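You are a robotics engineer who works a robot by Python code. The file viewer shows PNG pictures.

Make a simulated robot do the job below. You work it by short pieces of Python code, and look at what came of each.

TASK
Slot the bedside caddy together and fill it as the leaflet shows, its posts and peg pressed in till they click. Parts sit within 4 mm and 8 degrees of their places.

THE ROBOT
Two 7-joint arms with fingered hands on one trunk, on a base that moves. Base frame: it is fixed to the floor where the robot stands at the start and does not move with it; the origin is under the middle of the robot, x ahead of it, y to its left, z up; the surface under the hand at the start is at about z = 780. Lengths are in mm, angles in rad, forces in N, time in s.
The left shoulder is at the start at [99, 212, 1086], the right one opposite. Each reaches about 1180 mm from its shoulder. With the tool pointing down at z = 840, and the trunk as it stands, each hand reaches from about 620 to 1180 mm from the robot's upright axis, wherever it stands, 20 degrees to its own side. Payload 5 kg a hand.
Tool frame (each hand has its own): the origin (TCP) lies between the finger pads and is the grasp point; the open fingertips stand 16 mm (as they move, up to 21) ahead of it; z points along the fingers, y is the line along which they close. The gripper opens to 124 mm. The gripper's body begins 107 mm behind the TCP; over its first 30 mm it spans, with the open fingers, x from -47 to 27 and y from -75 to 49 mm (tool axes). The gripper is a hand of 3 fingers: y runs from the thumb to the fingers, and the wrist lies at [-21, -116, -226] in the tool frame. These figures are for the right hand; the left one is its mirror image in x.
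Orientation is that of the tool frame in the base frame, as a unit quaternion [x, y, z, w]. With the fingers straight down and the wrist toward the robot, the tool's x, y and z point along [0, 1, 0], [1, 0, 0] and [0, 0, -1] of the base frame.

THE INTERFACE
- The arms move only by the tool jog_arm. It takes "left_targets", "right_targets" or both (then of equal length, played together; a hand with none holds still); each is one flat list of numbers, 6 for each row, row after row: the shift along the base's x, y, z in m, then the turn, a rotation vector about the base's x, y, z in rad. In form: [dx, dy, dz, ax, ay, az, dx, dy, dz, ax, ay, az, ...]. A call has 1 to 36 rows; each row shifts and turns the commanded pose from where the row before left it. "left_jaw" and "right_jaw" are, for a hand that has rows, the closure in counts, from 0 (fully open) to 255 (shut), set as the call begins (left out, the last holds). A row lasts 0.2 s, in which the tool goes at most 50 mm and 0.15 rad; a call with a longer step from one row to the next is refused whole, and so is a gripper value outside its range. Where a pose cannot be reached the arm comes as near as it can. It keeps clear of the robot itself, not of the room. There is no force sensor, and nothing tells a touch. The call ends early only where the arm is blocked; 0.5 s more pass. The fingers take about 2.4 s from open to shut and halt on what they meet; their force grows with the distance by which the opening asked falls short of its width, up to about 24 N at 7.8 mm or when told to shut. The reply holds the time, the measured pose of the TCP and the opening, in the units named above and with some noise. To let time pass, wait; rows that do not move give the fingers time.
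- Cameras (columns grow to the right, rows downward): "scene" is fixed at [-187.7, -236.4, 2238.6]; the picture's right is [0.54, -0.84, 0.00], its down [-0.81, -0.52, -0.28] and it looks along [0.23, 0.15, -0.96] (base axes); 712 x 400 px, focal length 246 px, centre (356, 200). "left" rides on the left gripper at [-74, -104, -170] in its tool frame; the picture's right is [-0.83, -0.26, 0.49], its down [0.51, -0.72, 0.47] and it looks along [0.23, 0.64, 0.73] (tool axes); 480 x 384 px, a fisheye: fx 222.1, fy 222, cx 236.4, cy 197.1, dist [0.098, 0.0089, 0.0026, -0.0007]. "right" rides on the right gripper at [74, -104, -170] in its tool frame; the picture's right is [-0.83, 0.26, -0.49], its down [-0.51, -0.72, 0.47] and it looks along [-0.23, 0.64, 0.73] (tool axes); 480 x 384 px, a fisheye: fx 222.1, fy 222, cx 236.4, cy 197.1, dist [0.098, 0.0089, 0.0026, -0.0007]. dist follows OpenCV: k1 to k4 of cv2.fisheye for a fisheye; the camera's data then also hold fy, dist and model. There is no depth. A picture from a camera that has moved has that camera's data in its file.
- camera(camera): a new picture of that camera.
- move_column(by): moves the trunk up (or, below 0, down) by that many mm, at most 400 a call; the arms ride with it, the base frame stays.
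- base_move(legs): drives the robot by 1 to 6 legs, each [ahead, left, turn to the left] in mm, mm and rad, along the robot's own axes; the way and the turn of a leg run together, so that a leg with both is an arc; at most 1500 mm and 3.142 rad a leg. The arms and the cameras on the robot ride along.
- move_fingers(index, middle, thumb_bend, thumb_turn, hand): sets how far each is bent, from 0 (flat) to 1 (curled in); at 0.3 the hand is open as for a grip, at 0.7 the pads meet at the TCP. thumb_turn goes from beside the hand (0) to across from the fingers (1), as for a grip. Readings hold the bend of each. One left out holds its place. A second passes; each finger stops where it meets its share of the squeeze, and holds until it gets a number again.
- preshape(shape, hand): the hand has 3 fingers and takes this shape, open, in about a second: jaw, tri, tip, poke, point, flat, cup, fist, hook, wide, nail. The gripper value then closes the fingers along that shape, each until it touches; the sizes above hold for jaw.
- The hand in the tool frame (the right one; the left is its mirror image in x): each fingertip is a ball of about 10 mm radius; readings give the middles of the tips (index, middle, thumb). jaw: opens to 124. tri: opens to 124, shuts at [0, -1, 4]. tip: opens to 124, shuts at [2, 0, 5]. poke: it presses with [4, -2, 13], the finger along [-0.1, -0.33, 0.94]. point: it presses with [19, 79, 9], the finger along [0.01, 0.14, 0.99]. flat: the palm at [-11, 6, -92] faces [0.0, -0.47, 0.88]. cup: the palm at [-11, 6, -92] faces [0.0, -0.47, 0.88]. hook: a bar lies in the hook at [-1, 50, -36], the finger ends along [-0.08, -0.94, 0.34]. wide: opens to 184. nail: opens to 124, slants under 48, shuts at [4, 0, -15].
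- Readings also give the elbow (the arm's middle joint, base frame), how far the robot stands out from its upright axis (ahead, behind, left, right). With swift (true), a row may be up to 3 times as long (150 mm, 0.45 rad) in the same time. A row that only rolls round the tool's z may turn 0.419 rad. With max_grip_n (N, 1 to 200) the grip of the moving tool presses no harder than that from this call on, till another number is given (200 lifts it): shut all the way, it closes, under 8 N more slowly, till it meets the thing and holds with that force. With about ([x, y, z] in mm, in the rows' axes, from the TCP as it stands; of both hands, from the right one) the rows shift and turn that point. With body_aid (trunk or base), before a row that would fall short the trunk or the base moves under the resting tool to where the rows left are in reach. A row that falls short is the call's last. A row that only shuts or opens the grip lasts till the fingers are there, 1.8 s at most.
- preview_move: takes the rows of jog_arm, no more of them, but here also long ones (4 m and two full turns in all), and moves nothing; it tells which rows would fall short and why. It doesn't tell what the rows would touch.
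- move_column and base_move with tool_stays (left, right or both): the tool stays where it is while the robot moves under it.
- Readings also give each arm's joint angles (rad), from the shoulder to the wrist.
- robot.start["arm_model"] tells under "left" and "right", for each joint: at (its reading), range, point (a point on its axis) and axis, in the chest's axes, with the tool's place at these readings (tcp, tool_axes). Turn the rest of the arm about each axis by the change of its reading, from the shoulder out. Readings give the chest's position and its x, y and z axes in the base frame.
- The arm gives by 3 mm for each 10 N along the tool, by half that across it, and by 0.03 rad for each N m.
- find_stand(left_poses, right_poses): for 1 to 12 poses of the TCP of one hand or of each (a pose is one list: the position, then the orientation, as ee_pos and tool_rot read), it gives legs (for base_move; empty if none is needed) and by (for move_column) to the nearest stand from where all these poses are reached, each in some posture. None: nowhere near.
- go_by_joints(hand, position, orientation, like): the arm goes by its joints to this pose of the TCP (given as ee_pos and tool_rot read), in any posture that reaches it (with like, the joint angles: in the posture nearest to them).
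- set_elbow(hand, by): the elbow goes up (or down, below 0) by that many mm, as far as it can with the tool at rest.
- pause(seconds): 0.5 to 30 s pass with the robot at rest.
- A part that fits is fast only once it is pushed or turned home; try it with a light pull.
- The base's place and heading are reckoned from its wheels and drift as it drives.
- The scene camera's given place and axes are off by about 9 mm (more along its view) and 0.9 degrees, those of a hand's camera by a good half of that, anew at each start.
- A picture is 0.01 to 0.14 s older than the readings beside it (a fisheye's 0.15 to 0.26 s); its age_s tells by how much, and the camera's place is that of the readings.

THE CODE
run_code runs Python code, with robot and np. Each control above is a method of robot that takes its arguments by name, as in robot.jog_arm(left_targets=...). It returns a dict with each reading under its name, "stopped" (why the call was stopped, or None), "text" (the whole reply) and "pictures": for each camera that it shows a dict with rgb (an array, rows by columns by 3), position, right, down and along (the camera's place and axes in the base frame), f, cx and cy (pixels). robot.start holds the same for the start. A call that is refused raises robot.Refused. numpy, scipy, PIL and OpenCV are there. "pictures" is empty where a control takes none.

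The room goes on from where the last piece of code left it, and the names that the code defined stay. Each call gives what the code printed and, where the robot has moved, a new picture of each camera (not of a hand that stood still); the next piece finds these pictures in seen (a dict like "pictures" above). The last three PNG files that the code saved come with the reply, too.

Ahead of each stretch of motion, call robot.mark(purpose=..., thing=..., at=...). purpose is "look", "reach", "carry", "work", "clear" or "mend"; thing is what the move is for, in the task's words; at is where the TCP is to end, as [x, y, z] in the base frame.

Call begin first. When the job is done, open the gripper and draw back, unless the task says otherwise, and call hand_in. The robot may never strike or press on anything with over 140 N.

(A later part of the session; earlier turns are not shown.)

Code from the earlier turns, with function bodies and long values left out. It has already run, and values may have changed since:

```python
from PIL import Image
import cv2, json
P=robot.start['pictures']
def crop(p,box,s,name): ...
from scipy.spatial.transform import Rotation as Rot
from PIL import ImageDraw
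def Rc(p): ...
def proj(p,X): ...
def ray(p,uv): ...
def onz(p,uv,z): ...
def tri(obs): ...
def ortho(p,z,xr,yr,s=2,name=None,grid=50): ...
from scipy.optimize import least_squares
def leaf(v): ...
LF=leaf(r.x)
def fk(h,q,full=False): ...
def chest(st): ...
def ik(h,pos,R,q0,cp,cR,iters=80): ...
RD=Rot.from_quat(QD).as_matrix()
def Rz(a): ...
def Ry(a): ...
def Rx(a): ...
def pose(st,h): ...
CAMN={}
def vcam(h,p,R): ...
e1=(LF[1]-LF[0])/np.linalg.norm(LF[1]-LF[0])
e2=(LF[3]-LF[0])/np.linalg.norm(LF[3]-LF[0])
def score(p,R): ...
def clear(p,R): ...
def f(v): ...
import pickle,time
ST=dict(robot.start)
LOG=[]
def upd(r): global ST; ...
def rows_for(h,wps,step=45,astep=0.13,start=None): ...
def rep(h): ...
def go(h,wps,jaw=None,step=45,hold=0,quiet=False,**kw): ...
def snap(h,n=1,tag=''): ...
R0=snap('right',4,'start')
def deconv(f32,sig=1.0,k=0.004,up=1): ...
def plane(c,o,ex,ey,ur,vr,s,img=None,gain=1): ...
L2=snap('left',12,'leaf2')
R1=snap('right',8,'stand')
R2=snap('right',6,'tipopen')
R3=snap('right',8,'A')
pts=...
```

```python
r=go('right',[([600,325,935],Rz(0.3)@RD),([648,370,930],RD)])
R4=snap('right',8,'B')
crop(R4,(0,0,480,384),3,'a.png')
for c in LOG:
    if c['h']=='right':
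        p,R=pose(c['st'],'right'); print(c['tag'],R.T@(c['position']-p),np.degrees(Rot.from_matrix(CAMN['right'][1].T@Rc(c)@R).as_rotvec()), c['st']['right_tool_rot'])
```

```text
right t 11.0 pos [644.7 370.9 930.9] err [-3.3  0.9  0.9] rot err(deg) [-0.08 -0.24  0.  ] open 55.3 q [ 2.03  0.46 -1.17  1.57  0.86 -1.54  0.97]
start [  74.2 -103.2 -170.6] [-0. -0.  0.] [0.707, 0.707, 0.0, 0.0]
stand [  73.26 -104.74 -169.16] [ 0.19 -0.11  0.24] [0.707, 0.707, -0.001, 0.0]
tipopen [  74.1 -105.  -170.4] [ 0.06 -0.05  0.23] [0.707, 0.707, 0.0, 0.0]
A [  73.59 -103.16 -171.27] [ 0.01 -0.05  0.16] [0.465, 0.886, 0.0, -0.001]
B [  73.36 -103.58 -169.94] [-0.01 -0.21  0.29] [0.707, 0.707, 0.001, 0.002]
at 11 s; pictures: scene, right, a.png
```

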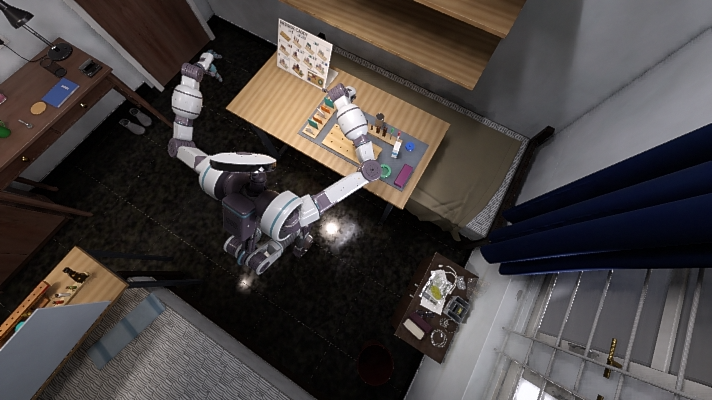

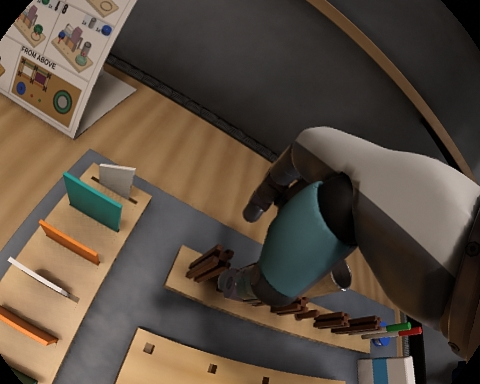

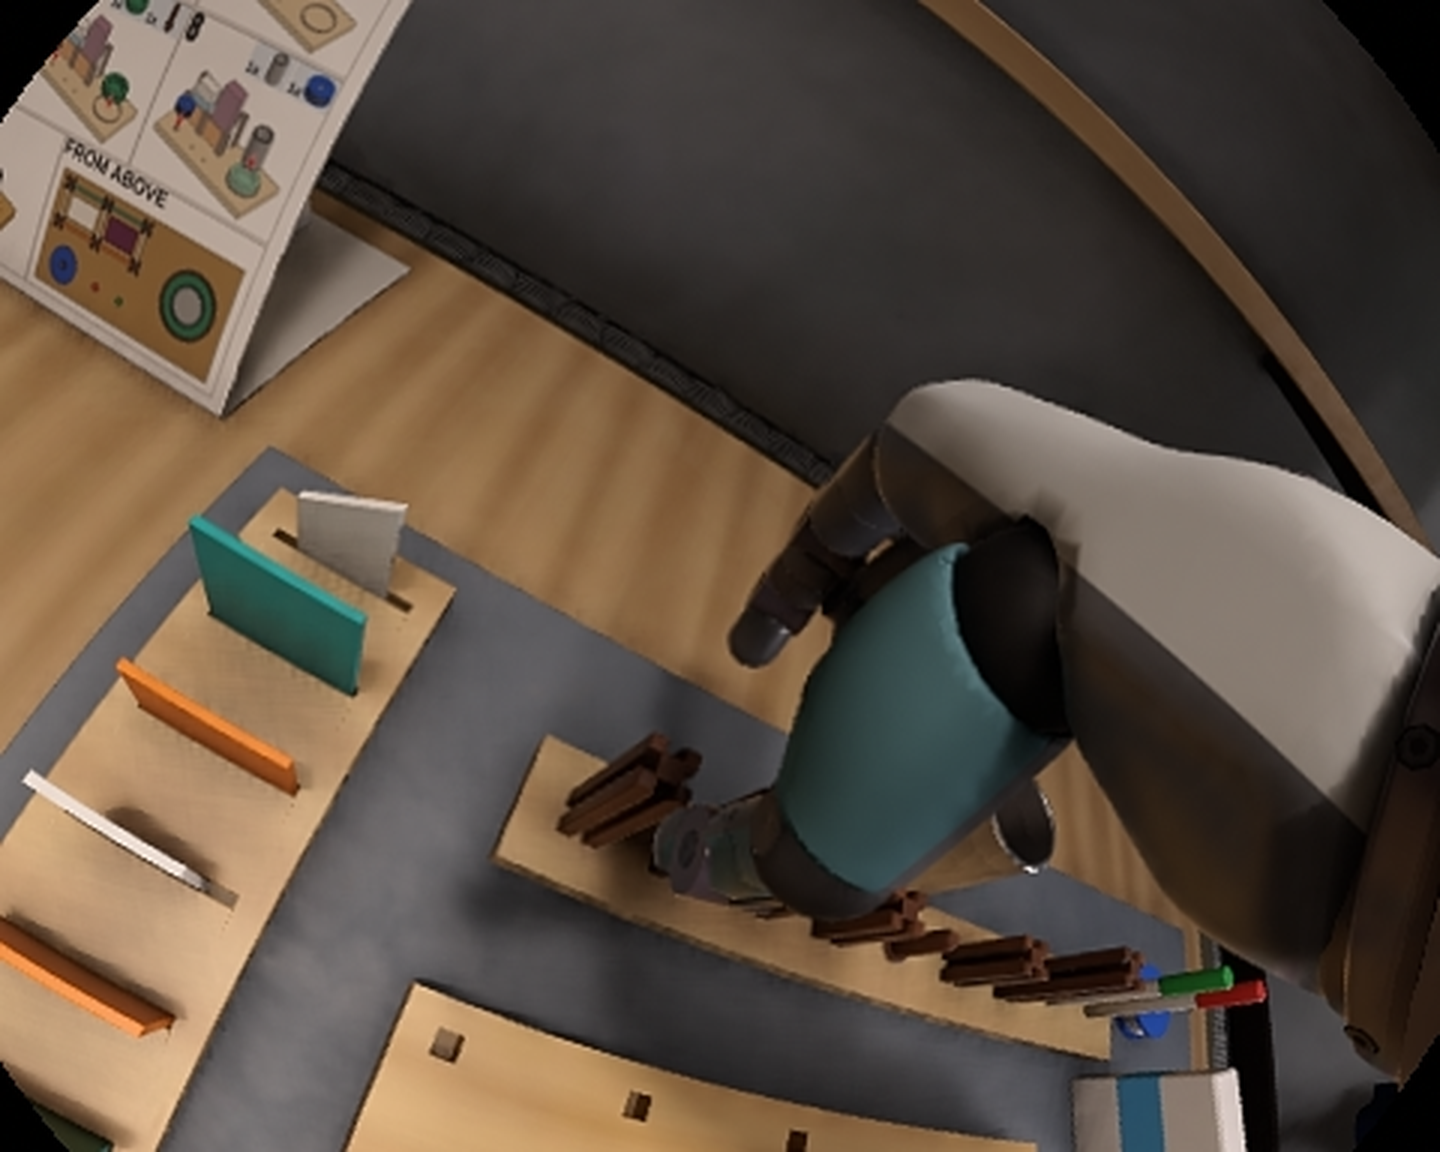

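```python
print(R1['position'],R2['position'],R1['along'].tolist(),R2['along'].tolist())
print(R0['position'],P['right']['position'])
def corr(c,x,shift=None):
    # x: 3 rot (cam frame, rad), 3 trans (cam frame, mm)
    d=dict(c); M=Rc(c); U,_,Vt=np.linalg.svd(M); M=U@Vt
    pos=c['position']+M.T@x[3:6]; M=Rot.from_rotvec(x[:3]).as_matrix()@M
    if shift is not None:
        Q=Rz(shift[2]); pos=Q@pos+[shift[0],shift[1],0]; M=M@Q.T
    d['position']=pos; d['right'],d['down'],d['along']=M; return d
o1=lambda u,v:(40+u/6-.5,110+v/6-.5); o3=lambda u,v:(u/3-.5,v/3-.5)
OB={'bTL':[(R1,o1(785,581)),(R3,o3(470,537)),(R4,o3(415,982))],
'bBL':[(R1,o1(568,992)),(R3,o3(97,679))],
'h11':[(R1,o1(814,638)),(R3,o3(458,583)),(R4,o3(447,1045))],
'h21':[(R1,o1(748,769)),(R3,o3(340,629))],'hp':[(R1,o1(766,948)),(R3,o3(245,754))],
'h12':[(R1,o1(1001,741)),(R3,o3(551,735)),(R4,o3(637,1105))],'h22':[(R1,o1(950,872)),(R3,o3(435,801))],
'h13':[(R1,o1(1180,831)),(R3,o3(653,892))],'h23':[(R1,o1(1142,963)),(R3,o3(548,977))],
'pen1':[(R1,o1(955,1045)),(R3,o3(332,933))],
'rackNL':[(R1,o1(861,485)),(R3,o3(574,524)),(R4,o3(495,854))],
'rackFL':[(R1,o1(915,389)),(R4,o3(547,735))],
'prack':[(R1,o1(409,888)),(R3,o3(76,552))],'prack2':[(R1,o1(822,242)),(R3,o3(646,397)),(R4,o3(456,591))],
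'prackNL':[(R1,o1(140,735)),(R3,o3(31,382))],
'mat':[(R1,o1(609,95)),(R4,o3(270,447))],
'leaf':[(R1,o1(547,62)),(R3,o3(558,252)),(R4,o3(219,414))],
'teal2l':[(R1,o1(608,127)),(R3,o3(532,227)),(R4,o3(195,517))],'teal2r':[(R1,o1(765,210)),(R3,o3(592,304)),(R4,o3(362,618))],
'post1top':[(R1,o1(1036,347)),(R3,o3(727,451)),(R4,o3(672,768))],
'teal1':[(R1,o1(288,489)),(R3,o3(165,257))],'teal1r':[(R1,o1(486,603)),(R3,o3(201,363))]}
names=list(OB); X0=np.array([tri([(c,np.array(u)) for c,u in OB[n]])[0] for n in names])
onb=[i for i,n in enumerate(names) if n[0] in 'bh' or n=='pen1']
def res(v):
    x=v[:6];X=v[6:].reshape(-1,3); out=[x[:3]/0.006*.4,x[3:]/3*.4]
    for n,p in zip(names,X):
        for c,u in OB[n]: out.append(proj(corr(c,x),p)-u)
    out.append((X[onb,2]-X[onb,2].mean())*3)
    return np.concatenate(out)
r=least_squares(res,np.r_[np.zeros(6),X0.ravel()],x_scale=np.r_[[.003]*3,[1]*(3+X0.size)])
XC=r.x[:6]; print(np.degrees(XC[:3]),XC[3:],np.sqrt(np.mean(r.fun**2)))
cov=np.linalg.inv(r.jac.T@r.jac)*.4**2; print(np.degrees(np.sqrt(np.diag(cov))[:3]),np.sqrt(np.diag(cov))[3:6])
for n,p in zip(names,r.x[6:].reshape(-1,3)): print(n,p,[np.round(proj(corr(c,XC),p)-u,1).tolist() for c,u in OB[n]])
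```

```text
[ 285.5  410.1 1261.9] [ 285.1  410.6 1263.6] [0.6413, -0.2307, -0.7319] [0.6406, -0.2305, -0.7324]
[ 535.2   16.4 1263.3] [ 535.2   16.4 1263.3]
[ 0.02  0.47 -0.7 ] [ 3.04 -1.97  3.48] 0.5254544498210292
[0.1  0.11 0.21] [1.69 1.56 2.3 ]
bTL [551.09 413.32 814.21] [[-0.6, 0.2], [-0.5, 0.2], [0.5, -0.5]]
bBL [382.44 407.65 814.13] [[1.4, -0.5], [-0.8, -0.5]]
h11 [534.44 392.78 814.23] [[-0.6, 0.8], [-0.6, 0.2], [0.5, -0.8]]
h21 [478.1  391.02 814.18] [[0.1, -0.1], [-0.1, -0.0]]
hp [424.13 357.4  814.17] [[0.6, -0.2], [-0.3, -0.2]]
h12 [536.68 311.16 814.22] [[-0.2, -0.1], [-1.0, 0.6], [0.5, -0.9]]
h22 [480.55 309.22 814.18] [[0.5, -0.6], [-0.4, 0.1]]
h13 [539.8  230.58 814.19] [[-0.5, -0.8], [-0.0, 0.5]]
h23 [482.88 228.25 814.18] [[0.1, -1.2], [-0.4, 0.5]]
pen1 [423.69 284.26 814.17] [[0.7, -0.9], [-0.5, 0.1]]
rackNL [610.41 405.04 810.8 ] [[-0.1, 0.4], [0.2, -0.2], [-0.0, -0.0]]
rackFL [670.25 406.06 811.19] [[0.0, 0.0], [-0.0, -0.0]]
prack [387.3  470.23 805.15] [[0.0, 0.2], [0.1, -0.1]]
prack2 [712.57 477.11 812.11] [[-0.7, 0.8], [1.3, -0.3], [-0.4, 0.2]]
prackNL [383.25 568.18 811.27] [[-0.1, 0.8], [0.4, -0.4]]
mat [733.3  600.86 806.14] [[-0.1, -0.2], [0.0, 0.1]]
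leaf [735.58 637.91 802.19] [[-0.4, -0.5], [0.9, 0.1], [-0.3, 0.6]]
teal2l [644.36 561.57 880.21] [[-1.0, 0.0], [1.0, -0.3], [0.0, 0.4]]
teal2r [643.41 490.31 883.61] [[-0.7, 1.1], [1.0, -0.4], [-0.2, -0.0]]
post1top [640.78 374.47 900.94] [[0.1, 0.8], [1.1, -0.3], [-0.7, 0.2]]
teal1 [452.25 554.89 879.63] [[-0.4, 1.2], [0.7, -0.6]]
teal1r [453.72 485.43 880.69] [[-0.2, 0.9], [0.4, -0.4]]
at 11 s; pictures: none, as the robot has not moved
```

```python
r=robot.preview_move(right_targets=[0,0,-0.04,0,0,0]); print(r.keys(),r['text'])
def fkw(st,h='right'):
    cp,cR=chest(st); p,R=fk(h,st[h+'_joint angles']); return cR@p+cp, cR@R
for c in LOG:
    s=c['st']; p,R=fkw(s); pm,Rm=pose(s,'right')
    print(c['tag'],p,pm-p,np.degrees(Rot.from_matrix(Rm@R.T).as_rotvec()),s['chest position'])
def zoom(c,ctr,half,s,name,gain=1.0,gamma=1.0,segs=None,pts=None,img=None):
    u0,v0=ctr[0]-half,ctr[1]-half; n=int(2*half*s)
    U,V=np.meshgrid(u0+np.arange(n)/s,v0+np.arange(n)/s)
    im=cv2.remap(c['f32'] if img is None else img,U.astype(np.float32),V.astype(np.float32),cv2.INTER_CUBIC)
    im=np.clip(255*(np.clip(im*gain,0,255)/255)**gamma,0,255).astype(np.uint8)
    I=Image.fromarray(im); d=ImageDraw.Draw(I)
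    for k in range(int(np.ceil(u0/10)*10),int(u0+2*half),10): d.text(((k-u0)*s-8,8),str(k),fill=(255,255,0)); d.line([(k-u0)*s,0,(k-u0)*s,7],fill=(255,255,0))
    for k in range(int(np.ceil(v0/10)*10),int(v0+2*half),10): d.text((9,(k-v0)*s-5),str(k),fill=(255,255,0)); d.line([0,(k-v0)*s,7,(k-v0)*s],fill=(255,255,0))
    for a,b in (segs if segs is not None else []):
        w=(proj(c,np.linspace(a,b,8))-[u0,v0])*s; d.line([tuple(x) for x in w],fill=(0,255,255))
    for p in (pts if pts is not None else []):
        w=(proj(c,p)-[u0,v0])*s; d.line([w[0]-5,w[1],w[0]+5,w[1]],fill=(255,0,0)); d.line([w[0],w[1]-5,w[0],w[1]+5],fill=(255,0,0))
    if name: I.save(name)
    return I
p,R=pose(R4['st'],'right'); tips=[p+R@np.array(t) for t in R4['st']['right_fingertips']]
zoom(corr(R4,XC),(222,250),50,12,'a.png',1.3,0.7,pts=tips)
zoom(corr(R3,XC),(228,172),35,14,'b.png',1.3,0.7)
zoom(corr(R3,XC),(330,315),45,12,'c.png',1.3,0.7)
```

```text
dict_keys(['stopped', 'text', 'every row is in reach', 'right fingertips at the last pose, as now bent (base frame)', 'pictures']) every row is in reach
right fingertips at the last pose, as now bent (base frame): [[684.0, 370.0, 885.0], [643.0, 357.0, 947.0], [608.0, 370.0, 887.0]]
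start [ 637.96  -58.79 1091.78] [0.44 0.99 0.92] [ 0.07 -0.12  0.07] [82.1, -0.3, 1098.0]
start [ 637.96  -58.79 1091.78] [0.44 0.99 0.92] [ 0.07 -0.12  0.07] [82.1, -0.3, 1098.0]
start [ 637.96  -58.79 1091.78] [0.44 0.99 0.92] [ 0.07 -0.12  0.07] [82.1, -0.3, 1098.0]
leaf1 [ 639.16  -57.55 1093.01] [-0.46  0.05 -0.51] [-0.01  0.03  0.08] [83.0, 0.3, 1096.8]
leaf2 [ 388.21  336.11 1093.1 ] [ 1.79  0.49 -0.4 ] [-0.12  0.11 -0.08] [-168.1, 392.4, 1097.0]
stand [ 388.21  336.11 1093.1 ] [ 1.79  0.49 -0.4 ] [-0.12  0.11 -0.08] [-168.1, 392.4, 1097.0]
tipopen [ 388.6   337.15 1093.92] [ 1.5  -0.65 -0.72] [-0.02  0.05 -0.09] [-167.7, 393.4, 1097.6]
A [544.   269.08 912.78] [-0.2   2.72  0.12] [ 0.05 -0.01  0.07] [-166.7, 392.0, 1097.5]
B [645.13 370.46 930.03] [-0.43  0.44  0.87] [-0.12 -0.22 -0.08] [-166.8, 393.5, 1095.8]
at 11 s; pictures: scene, a.png, b.png, c.png
```

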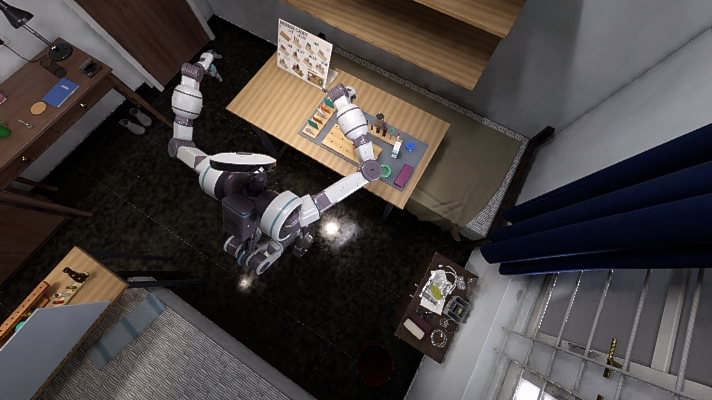

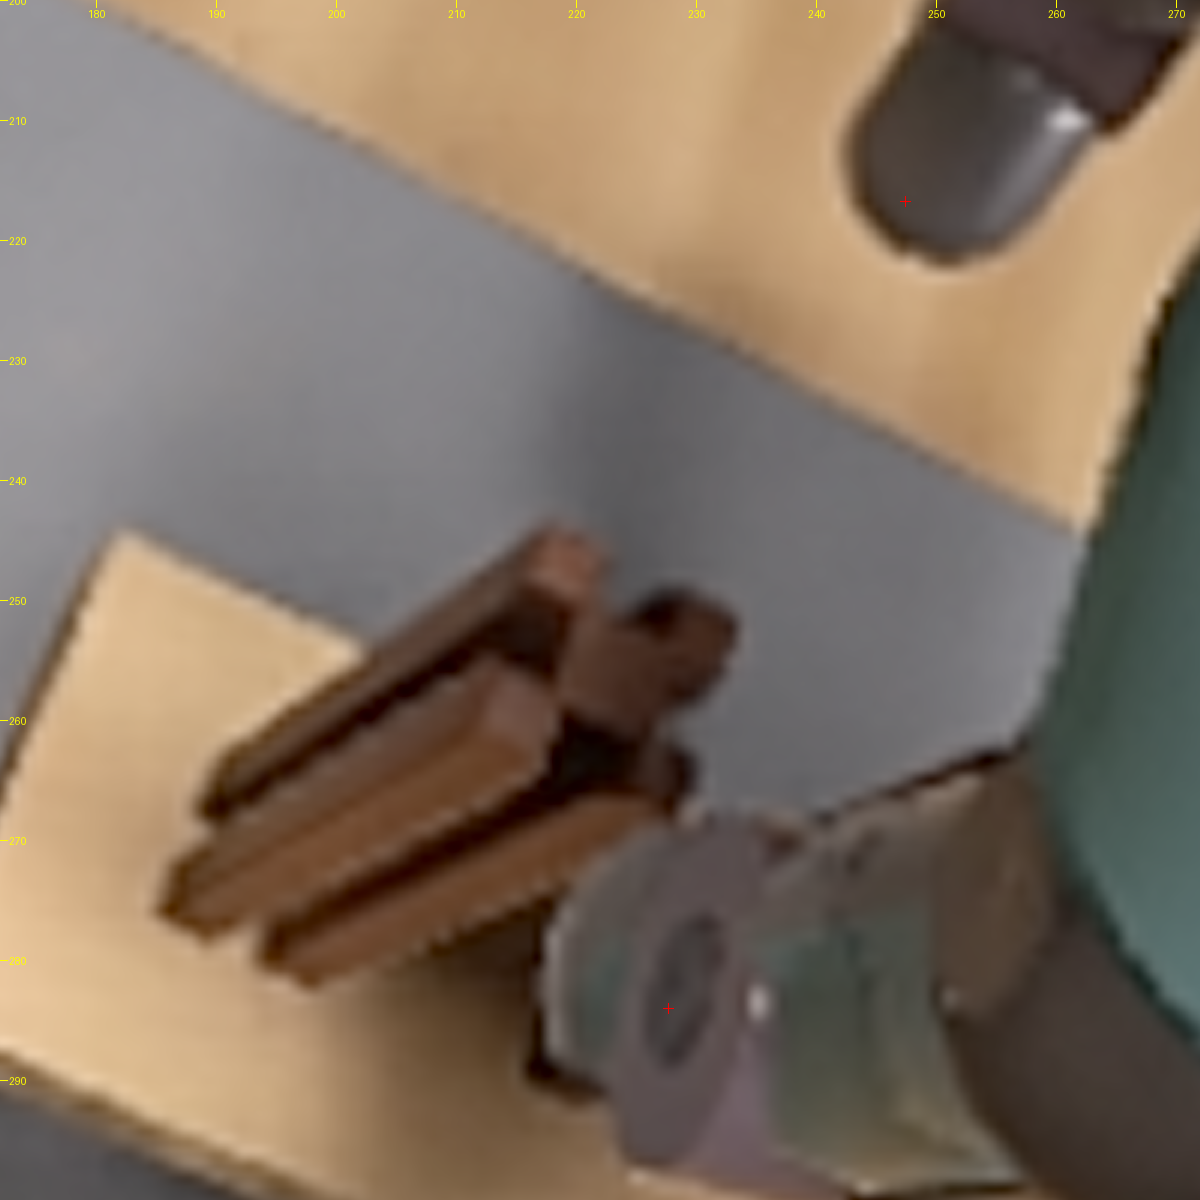

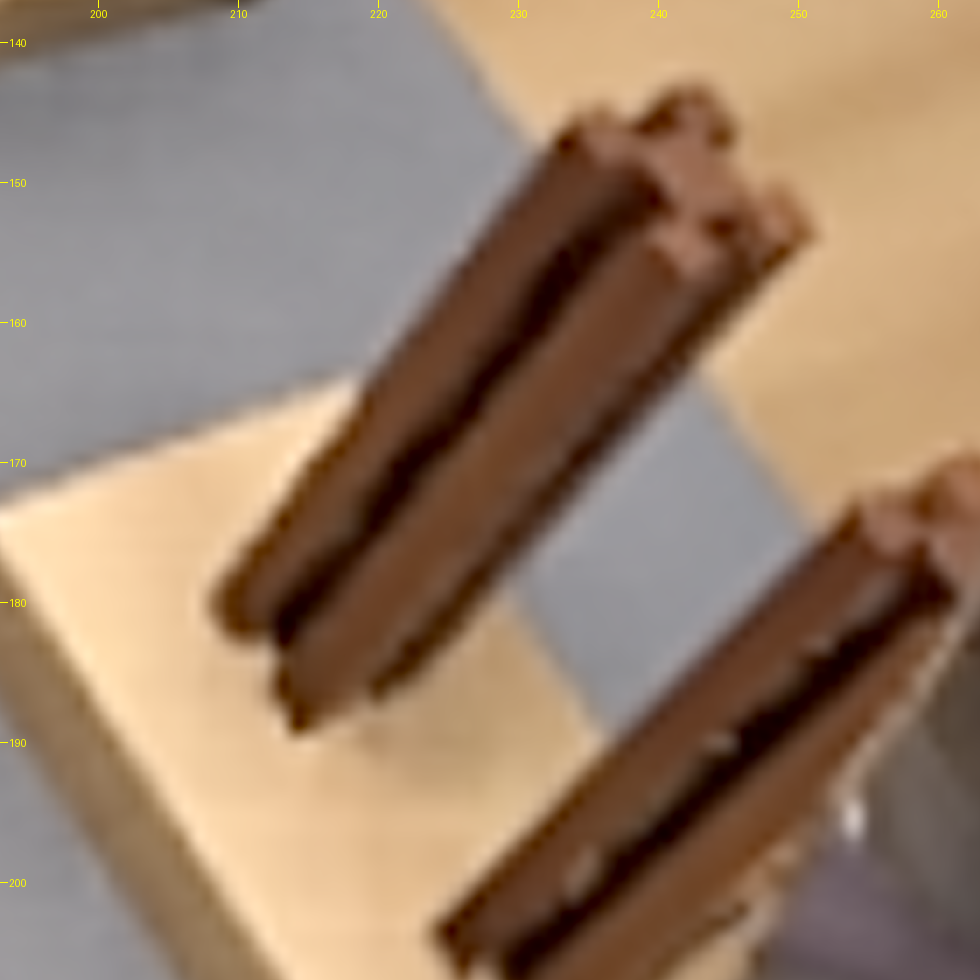

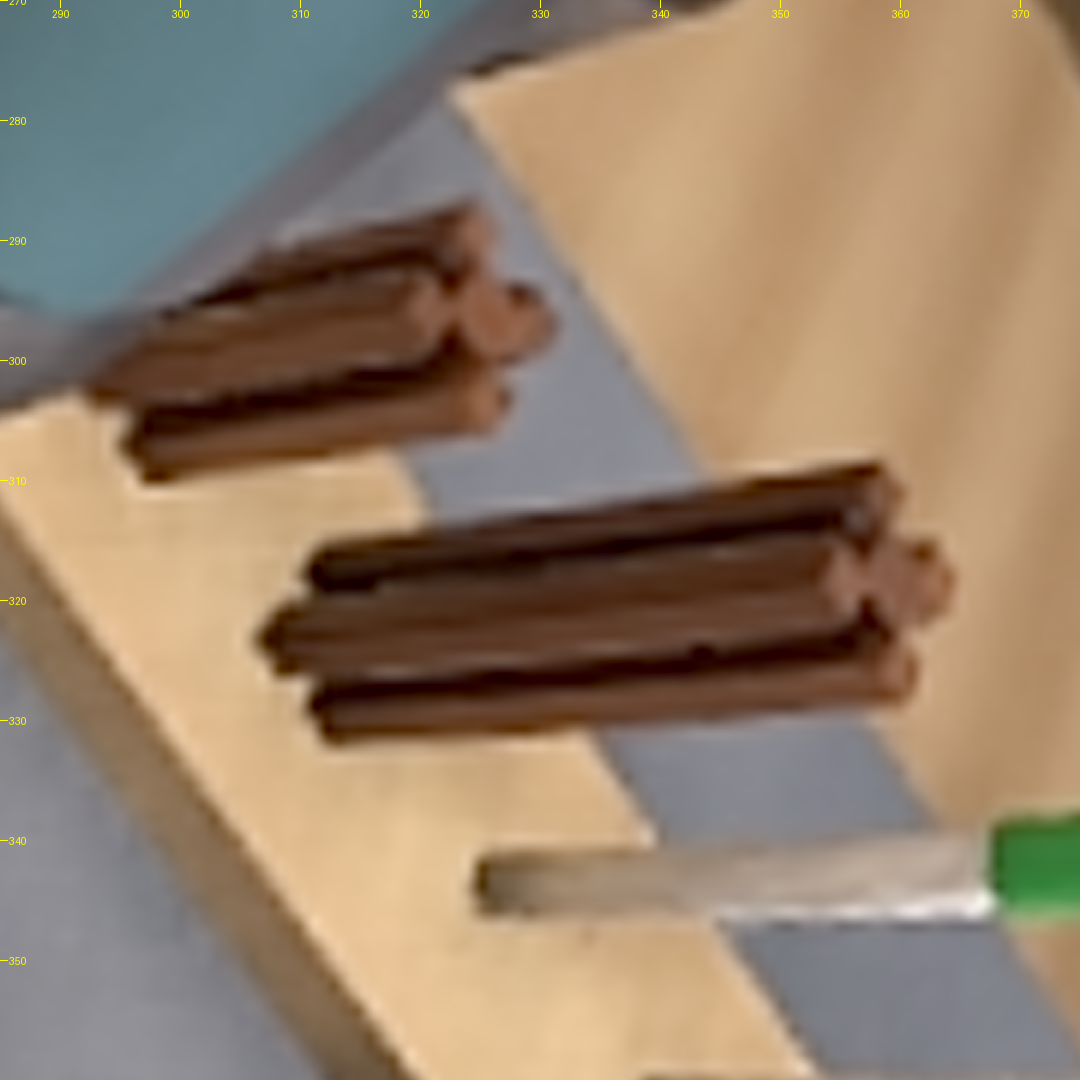

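```python
from scipy.ndimage import map_coordinates, gaussian_filter
RV=[R1,R2,R3,R4]
print([np.round(proj(R4,t),1) for t in tips],[np.round(proj(corr(R4,XC),t),1) for t in tips])
ortho(corr(R3,XC),814,(360,580),(20,440),3.6,'a.png',grid=20)
ortho(corr(R0,XC),814,(360,780),(-230,300),2.6,'b.png',grid=50)
p,R=pose(R2['st'],'right'); tp=[p+R@np.array(t) for t in R2['st']['right_fingertips']]
print([np.round(proj(corr(R2,XC),t),1) for t in tp])
zoom(corr(R2,XC),(245,255),90,7,'c.png',1.3,0.7,pts=tp)
```

```text
[array([248.1, 214.8]), array([292.3, 230.2]), array([228.7, 280.3])] [array([247.4, 216.8]), array([291.7, 232.8]), array([227.7, 284. ])]
[array([253.4, 195.1]), array([286.9, 233.8]), array([217. , 320.4])]
at 11 s; pictures: a.png, b.png, c.png
```

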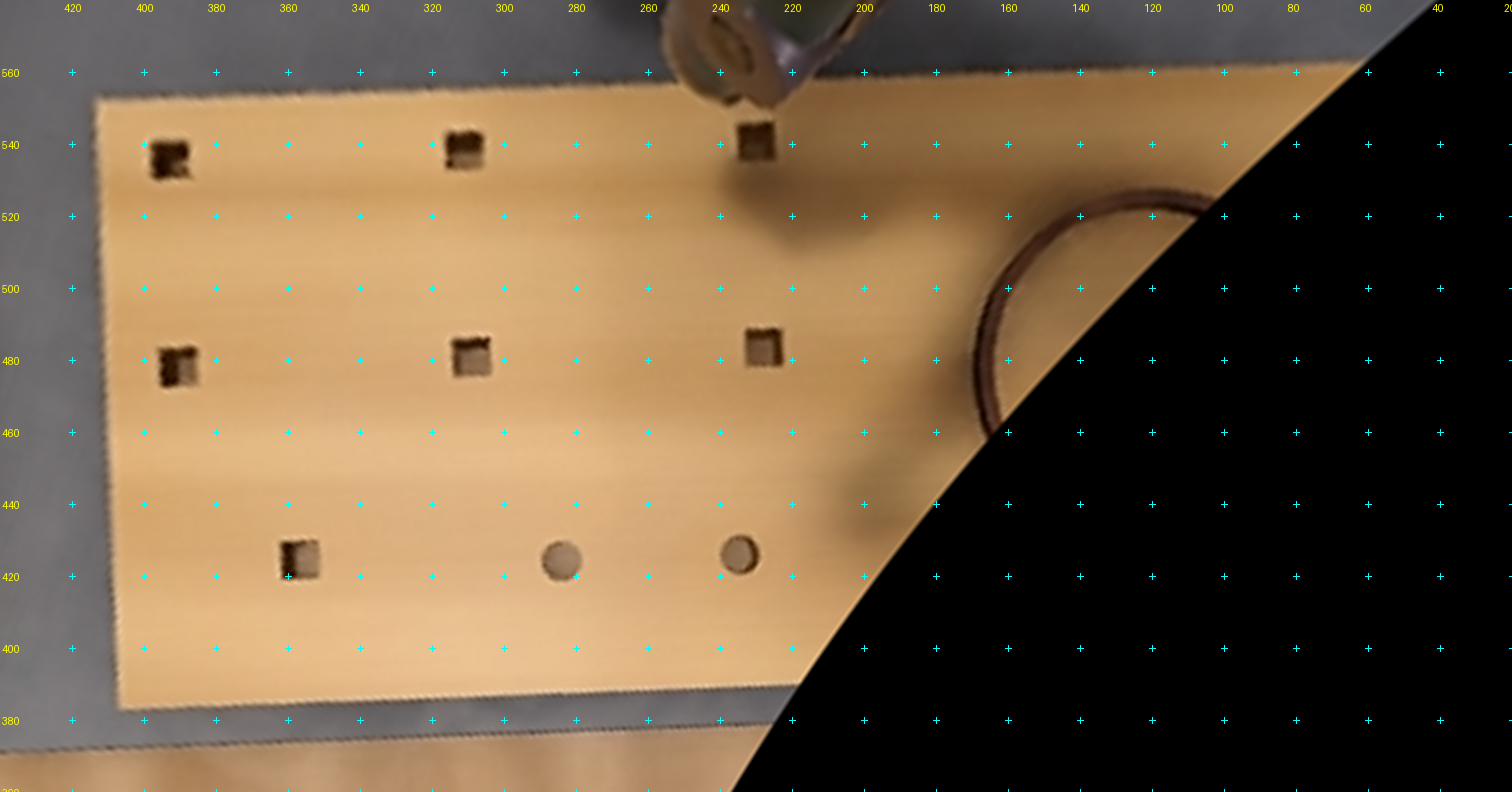

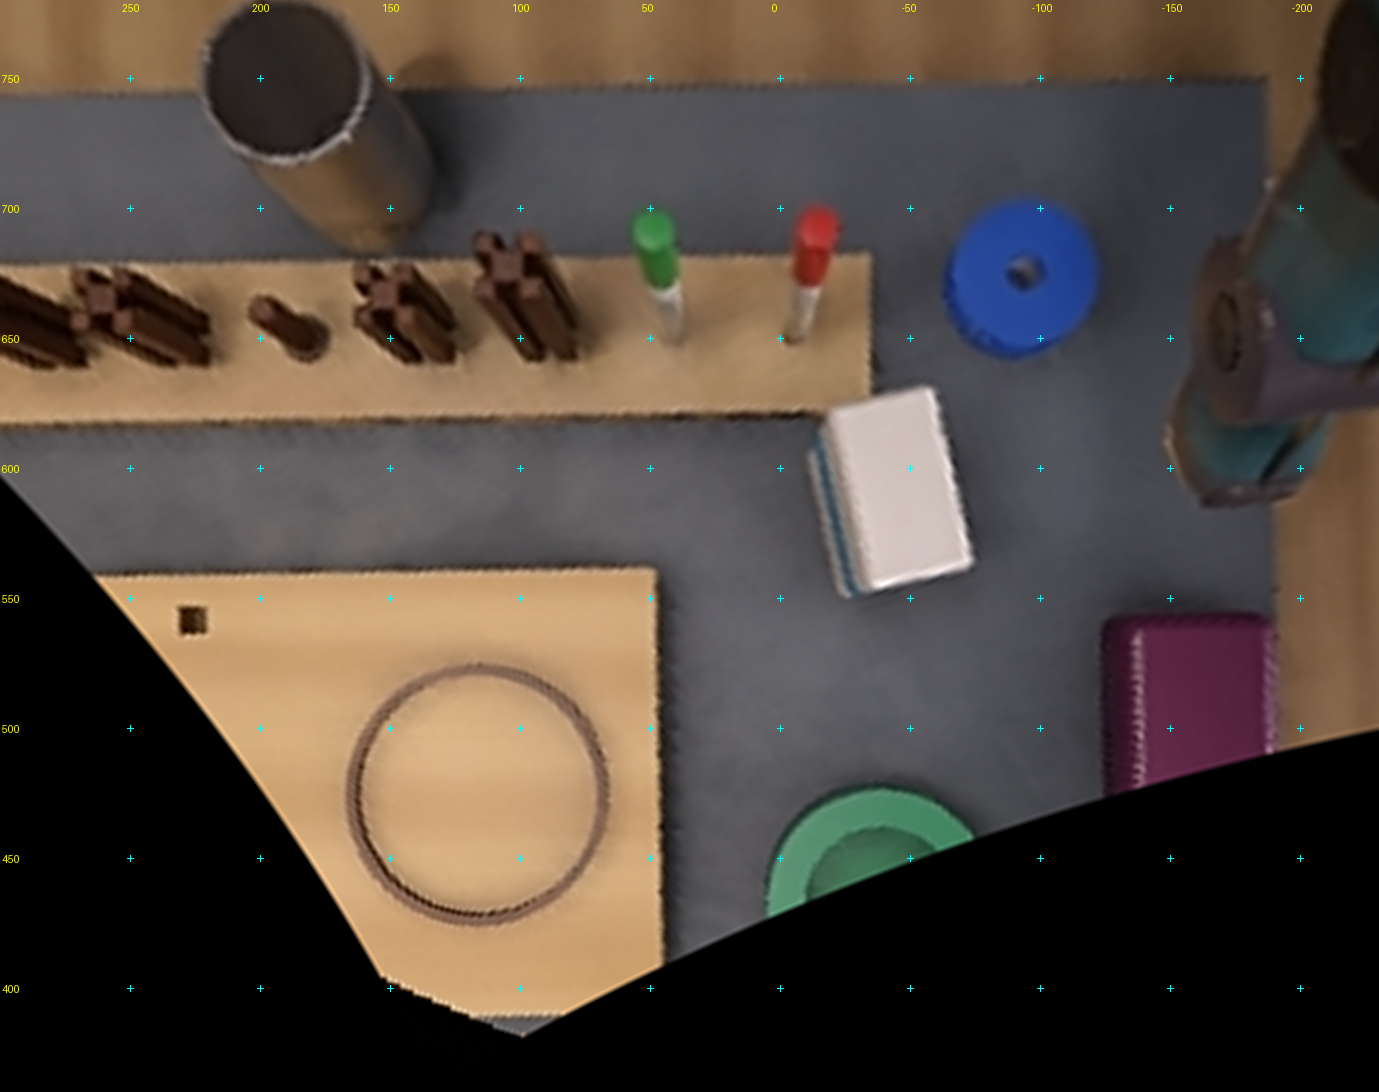

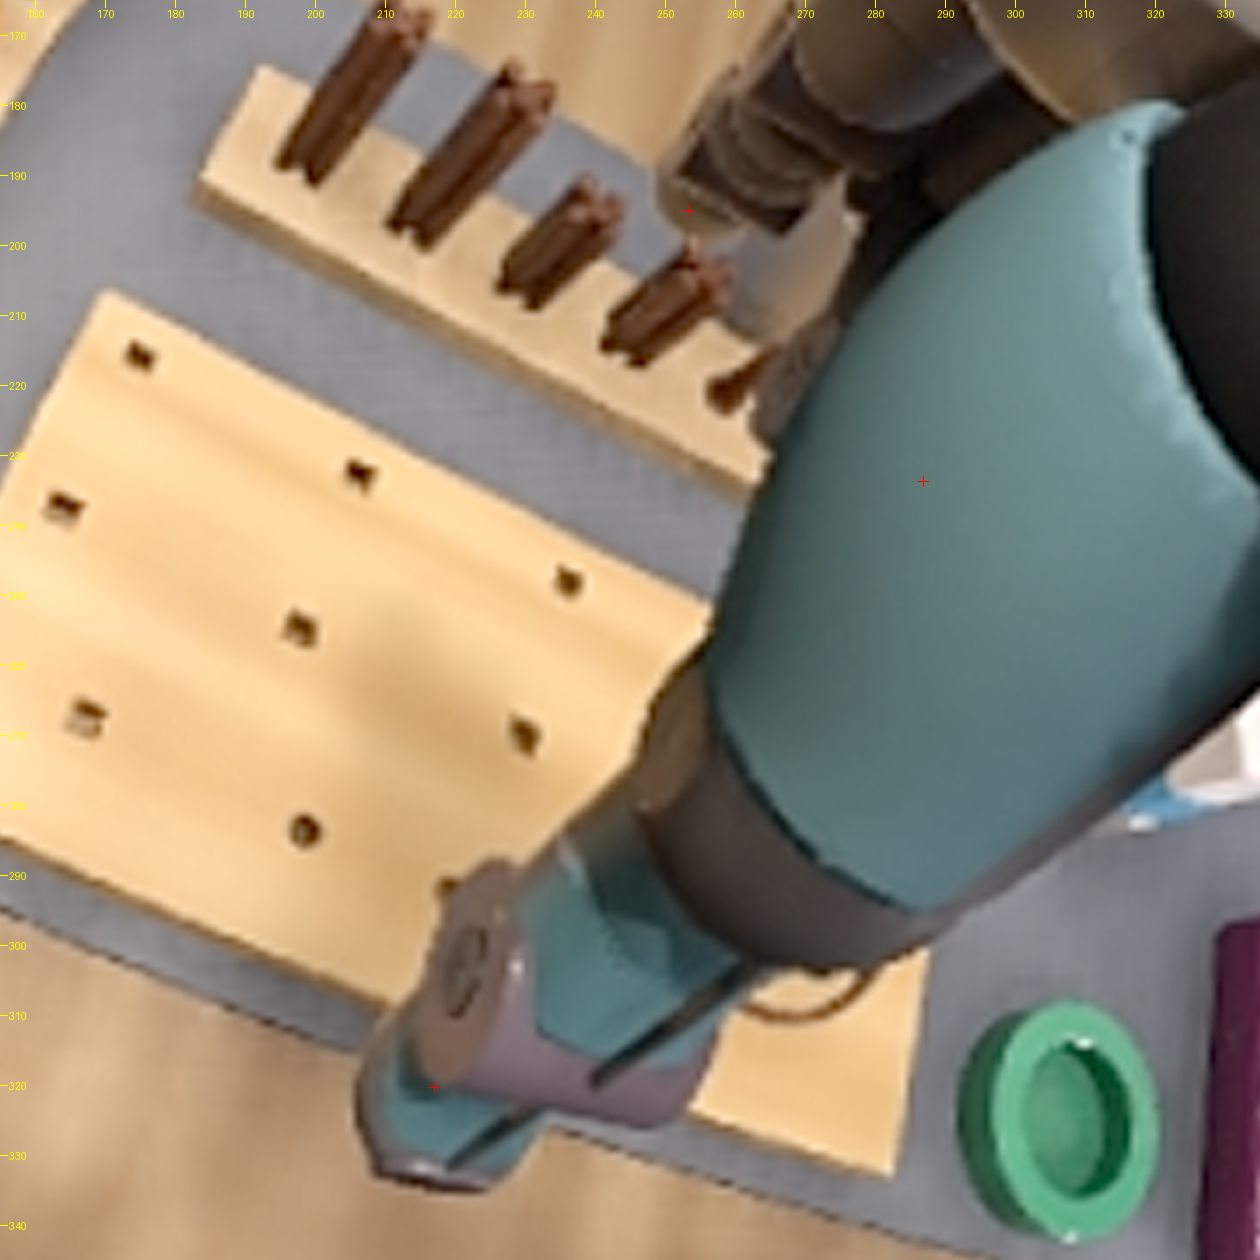

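```python
maskR=np.zeros((384,480),np.uint8)
cv2.fillPoly(maskR,[np.array([[480,180],[420,152],[340,123],[305,124],[285,143],[240,195],[238,222],[255,240],[243,260],[213,268],[203,325],[215,340],[262,328],[300,305],[330,282],[356,270],[385,305],[440,340],[440,384],[480,384]])],1)
yy,xx=np.mgrid[:384,:480]; maskR[np.hypot(xx-236.4,yy-197.1)>272]=1; maskR[:3]=1;maskR[-3:]=1;maskR[:,:3]=1;maskR[:,-3:]=1
def lum(c):
    if 'lum' not in c: c['lum']=c['f32']@np.array([.6,.35,.05],np.float32)
    return c['lum']
def find_edges(c,Pw,Tw,pol,rng=3,thr=8,mask=maskR,img=None):
    # Pw points, Tw tangents; pol: n(Nx3) direction of the brighter side in 3D (or None)
    uv=proj(c,Pw); t=proj(c,Pw+Tw*0.5)-uv; t/=np.linalg.norm(t,axis=1)[:,None]+1e-9; n=np.stack([-t[:,1],t[:,0]],1)
    if pol is not None:
        sg=np.sign(((proj(c,Pw+pol*0.5)-uv)*n).sum(1)); n=n*sg[:,None]
    ok=(uv[:,0]>3)&(uv[:,0]<476)&(uv[:,1]>3)&(uv[:,1]<380)
    ui=np.clip(uv.astype(int),0,[479,383]); ok&=mask[ui[:,1],ui[:,0]]==0
    s=np.arange(-rng-1,rng+1.01,.25); I=lum(c) if img is None else img; prof=0
    for dt in(-.6,0,.6):
        g=uv[:,None]+n[:,None]*s[None,:,None]+t[:,None]*dt
        prof=prof+map_coordinates(I,[g[...,1],g[...,0]],order=1,mode='nearest')/3
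    d=(prof[:,6:]-prof[:,:-6])/1.5; sc=s[3:-3]
    if pol is None: d=np.abs(d)
    k=d.argmax(1); ok&=(k>0)&(k<d.shape[1]-1); k=np.clip(k,1,d.shape[1]-2); i=np.arange(len(k))
    a,b,cc=d[i,k-1],d[i,k],d[i,k+1]; ok&=b>thr
    off=sc[k]+.25*np.clip(.5*(a-cc)/np.minimum(a-2*b+cc,-1e-6),-1,1)
    return ok,uv+n*off[:,None],n
MP=dict(bx=552.,by=413.5,byaw=0.031,bz=814.,bH=170.,bW=367.,hx=-17.,hy=-20.,px=57.,py=82.,hs=10.5,gx=-129.,gy=-52.,p1x=-131.5,p1y=-125.,p2x=-131.5,p2y=-175.,pr=5.4,
        rx=670.5,ry=406.5,ryaw=.031,rz=811.,rH=61.,rW=440.,kx=712.5,ky=477.,kyaw=.031,kH=328.,kW=98.,mx=734.,my=601.,myaw=.031,mz=800.,mH=368.,mW=785.)
def F2(x,y,yaw,z):
    Q=Rz(yaw); o=np.array([x,y,z]); return lambda p:o+np.asarray(p,float)@Q.T, Q
def rect(F,Q,x0,x1,y0,y1,sign,ns,sides='fnlr',m=.08):
    out=[]
    for sd,a,b,nv,n in(('f',(x1,y0),(x1,y1),(-1,0),ns[1]),('n',(x0,y0),(x0,y1),(1,0),ns[1]),('l',(x0,y1),(x1,y1),(0,-1),ns[0]),('r',(x0,y0),(x1,y0),(0,1),ns[0])):
        if sd not in sides: continue
        a=np.r_[a,0];b=np.r_[b,0]; w=np.linspace(m,1-m,n)[:,None]; t=(b-a)/np.linalg.norm(b-a)
        out.append(np.c_[F(a+(b-a)*w),np.tile(Q@t,(n,1)),np.tile(Q@np.r_[nv,0]*sign,(n,1))])
    return np.concatenate(out)
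def circ(F,Q,x,y,r,sign,n,z=0):
    a=np.arange(n)*2*np.pi/n; e=np.c_[np.cos(a),np.sin(a),0*a]; t=np.c_[-np.sin(a),np.cos(a),0*a]
    return np.c_[F(np.array([x,y,z])+r*e),t@Q.T,-e@Q.T*sign]
def holes_local(M):
    H={f'h{i+1}{j+1}':(M['hx']-i*M['px'],M['hy']-j*M['py']) for i in range(2) for j in range(3)}; H['hp']=(M['gx'],M['gy']); return H
def mapedges(M):
    E={}
    F,Q=F2(M['bx'],M['by'],M['byaw'],M['bz'])
    E['board']=rect(F,Q,-M['bH'],0,-M['bW'],0,1,(24,48),m=.03)
    h=M['hs']/2
    for k,(x,y) in holes_local(M).items(): E[k]=rect(F,Q,x-h,x+h,y-h,y+h,-1,(2,2),m=.33)
    E['p1']=circ(F,Q,M['p1x'],M['p1y'],M['pr'],-1,8);E['p2']=circ(F,Q,M['p2x'],M['p2y'],M['pr'],-1,8)
    F,Q=F2(M['rx'],M['ry'],M['ryaw'],M['rz']); E['rack']=rect(F,Q,-M['rH'],0,-M['rW'],0,1,(10,50),'nlf',m=.03)
    F,Q=F2(M['kx'],M['ky'],M['kyaw'],M['rz']); E['prack']=rect(F,Q,-M['kH'],0,0,M['kW'],1,(40,14),m=.03)
    F,Q=F2(M['mx'],M['my'],M['myaw'],M['mz']); E['mat']=rect(F,Q,-M['mH'],0,-M['mW'],0,-1,(30,60),m=.02)
    return E
def corr2(c,x,d):
    e=corr(c,x); M=Rc(e)@Rot.from_rotvec(d[:3]).as_matrix().T
    e['position']=e['position']+d[3:]; e['right'],e['down'],e['along']=M; return e
TIPOBS=[(R2,(256.5,191),(218.5,322.5)),(R4,(251.5,213),(229,281))]
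def BA(views,MP,XC,free=None,iters=(3,2,1.5),verbose=True):
    keys=list(MP) if free is None else free; M=dict(MP)
    for c in views: c.setdefault('d',np.zeros(6))
    for rg in iters:
        E=mapedges(M); obs=[]; lab=np.concatenate([[k]*len(v) for k,v in E.items()]); A=np.concatenate(list(E.values()))
        for c in views:
            ok,uv,n=find_edges(corr2(c,XC,c['d']),A[:,:3],A[:,3:6],A[:,6:],rng=rg)
            ok&=~np.isin(lab,c.get('skip',[])); obs.append((np.where(ok)[0],uv[ok],n[ok]))
        def unpack(v):
            m=dict(M); m.update(zip(keys,v[6:6+len(keys)])); return v[:6],m,v[6+len(keys):].reshape(-1,6)
        def res(v):
            x,m,D=unpack(v); A=np.concatenate(list(mapedges(m).values()))[:,:3]; out=[]
            for c,d,(i,uv,n) in zip(views,D,obs):
                r=((proj(corr2(c,x,d),A[i])-uv)*n).sum(1)/.25
                out.append(np.sign(r)*np.sqrt(np.log1p(r*r)))
            out+=[x[:3]/.006,x[3:]/3.5,(D[:,:3]/.0018).ravel(),(D[:,3:]/.8).ravel()]
            for c,a,b in TIPOBS:
                p,R=pose(c['st'],'right'); tp=np.array(c['st']['right_fingertips']); w=proj(corr(c,x),p+tp[[0,2]]@R.T)
                out.append((w.mean(0)-(np.array(a)+b)/2)/1.5)
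            out.append((v[6:6+len(keys)]-[MP[k] for k in keys])/30)
            return np.concatenate(out)
        v0=np.r_[XC,[M[k] for k in keys],np.concatenate([c['d'] for c in views])]
        sc=np.r_[[.003]*3,[1]*3,[.003 if 'yaw' in k else 1 for k in keys],([.003]*3+[1]*3)*len(views)]
        r=least_squares(res,v0,x_scale=sc,max_nfev=25)
        XC,M,D=unpack(r.x)
        for c,d in zip(views,D): c['d']=d.copy()
    if verbose:
        sd=np.sqrt(np.diag(np.linalg.inv(r.jac.T@r.jac)))
        print('XC',np.degrees(XC[:3]),XC[3:],'sd',np.degrees(sd[:3]),sd[3:6])
        print({k:(round(float(M[k]),4 if 'yaw' in k else 1),round(float(s),1)) for k,s in zip(keys,sd[6:])})
        A=np.concatenate(list(mapedges(M).values()))[:,:3]
        for c,(i,uv,n) in zip(views,obs):
            e=((proj(corr2(c,XC,c['d']),A[i])-uv)*n).sum(1); print(c['tag'],len(i),'med',round(np.median(np.abs(e)),3),np.degrees(c['d'][:3]),c['d'][3:])
    return M,XC
t0=time.time();MP1,XC1=BA(RV,MP,XC,iters=(4,3,2,1.5));print(time.time()-t0)
def overlay(c,E,name,s=3):
    I=Image.fromarray(c['rgb']).resize((480*s,384*s),Image.BICUBIC); d=ImageDraw.Draw(I)
    for u,v in (proj(c,E[:,:3])+.5)*s: d.rectangle([u-1,v-1,u,v],fill=(255,0,255))
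    I.save(name)
A=np.concatenate(list(mapedges(MP1).values()))
overlay(corr2(R3,XC1,R3['d']),A,'a.png');overlay(corr2(R4,XC1,R4['d']),A,'b.png')
```

```text
XC [ 0.29  0.44 -0.09] [-0.61 -2.78  3.08] sd [0.11 0.1  0.15] [0.94 1.27 2.34]
{'bx': (549.4, 1.2), 'by': (414.8, 1.1), 'byaw': (0.0286, 0.0), 'bz': (811.6, 2.4), 'bH': (170.8, 0.5), 'bW': (361.5, 1.1), 'hx': (-17.2, 0.1), 'hy': (-20.1, 0.1), 'px': (58.2, 0.2), 'py': (82.4, 0.2), 'hs': (10.5, 0.1), 'gx': (-130.6, 0.4), 'gy': (-52.6, 0.2), 'p1x': (-133.5, 0.4), 'p1y': (-125.8, 0.4), 'p2x': (-133.6, 0.4), 'p2y': (-176.1, 0.5), 'pr': (5.5, 0.1), 'rx': (670.1, 1.3), 'ry': (408.5, 1.1), 'ryaw': (0.0289, 0.0), 'rz': (807.1, 2.4), 'rH': (60.5, 0.2), 'rW': (440.4, 30.0), 'kx': (713.1, 1.4), 'ky': (479.7, 1.2), 'kyaw': (0.0294, 0.0), 'kH': (331.1, 1.0), 'kW': (100.6, 0.3), 'mx': (740.4, 1.7), 'my': (611.8, 1.4), 'myaw': (0.0281, 0.0), 'mz': (787.4, 2.4), 'mH': (383.6, 1.2), 'mW': (803.2, 2.5)}
stand 380 med 0.085 [ 0.   -0.05  0.25] [-0.27 -0.26  0.73]
tipopen 380 med 0.088 [ 0.01 -0.05  0.24] [ 0.51 -1.06 -0.92]
A 356 med 0.079 [ 0.01  0.04 -0.68] [-2.    1.22  2.55]
B 249 med 0.081 [0.02 0.07 0.23] [ 1.76  0.1  -2.34]
38.30333113670349
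at 11 s; pictures: a.png, b.png
```

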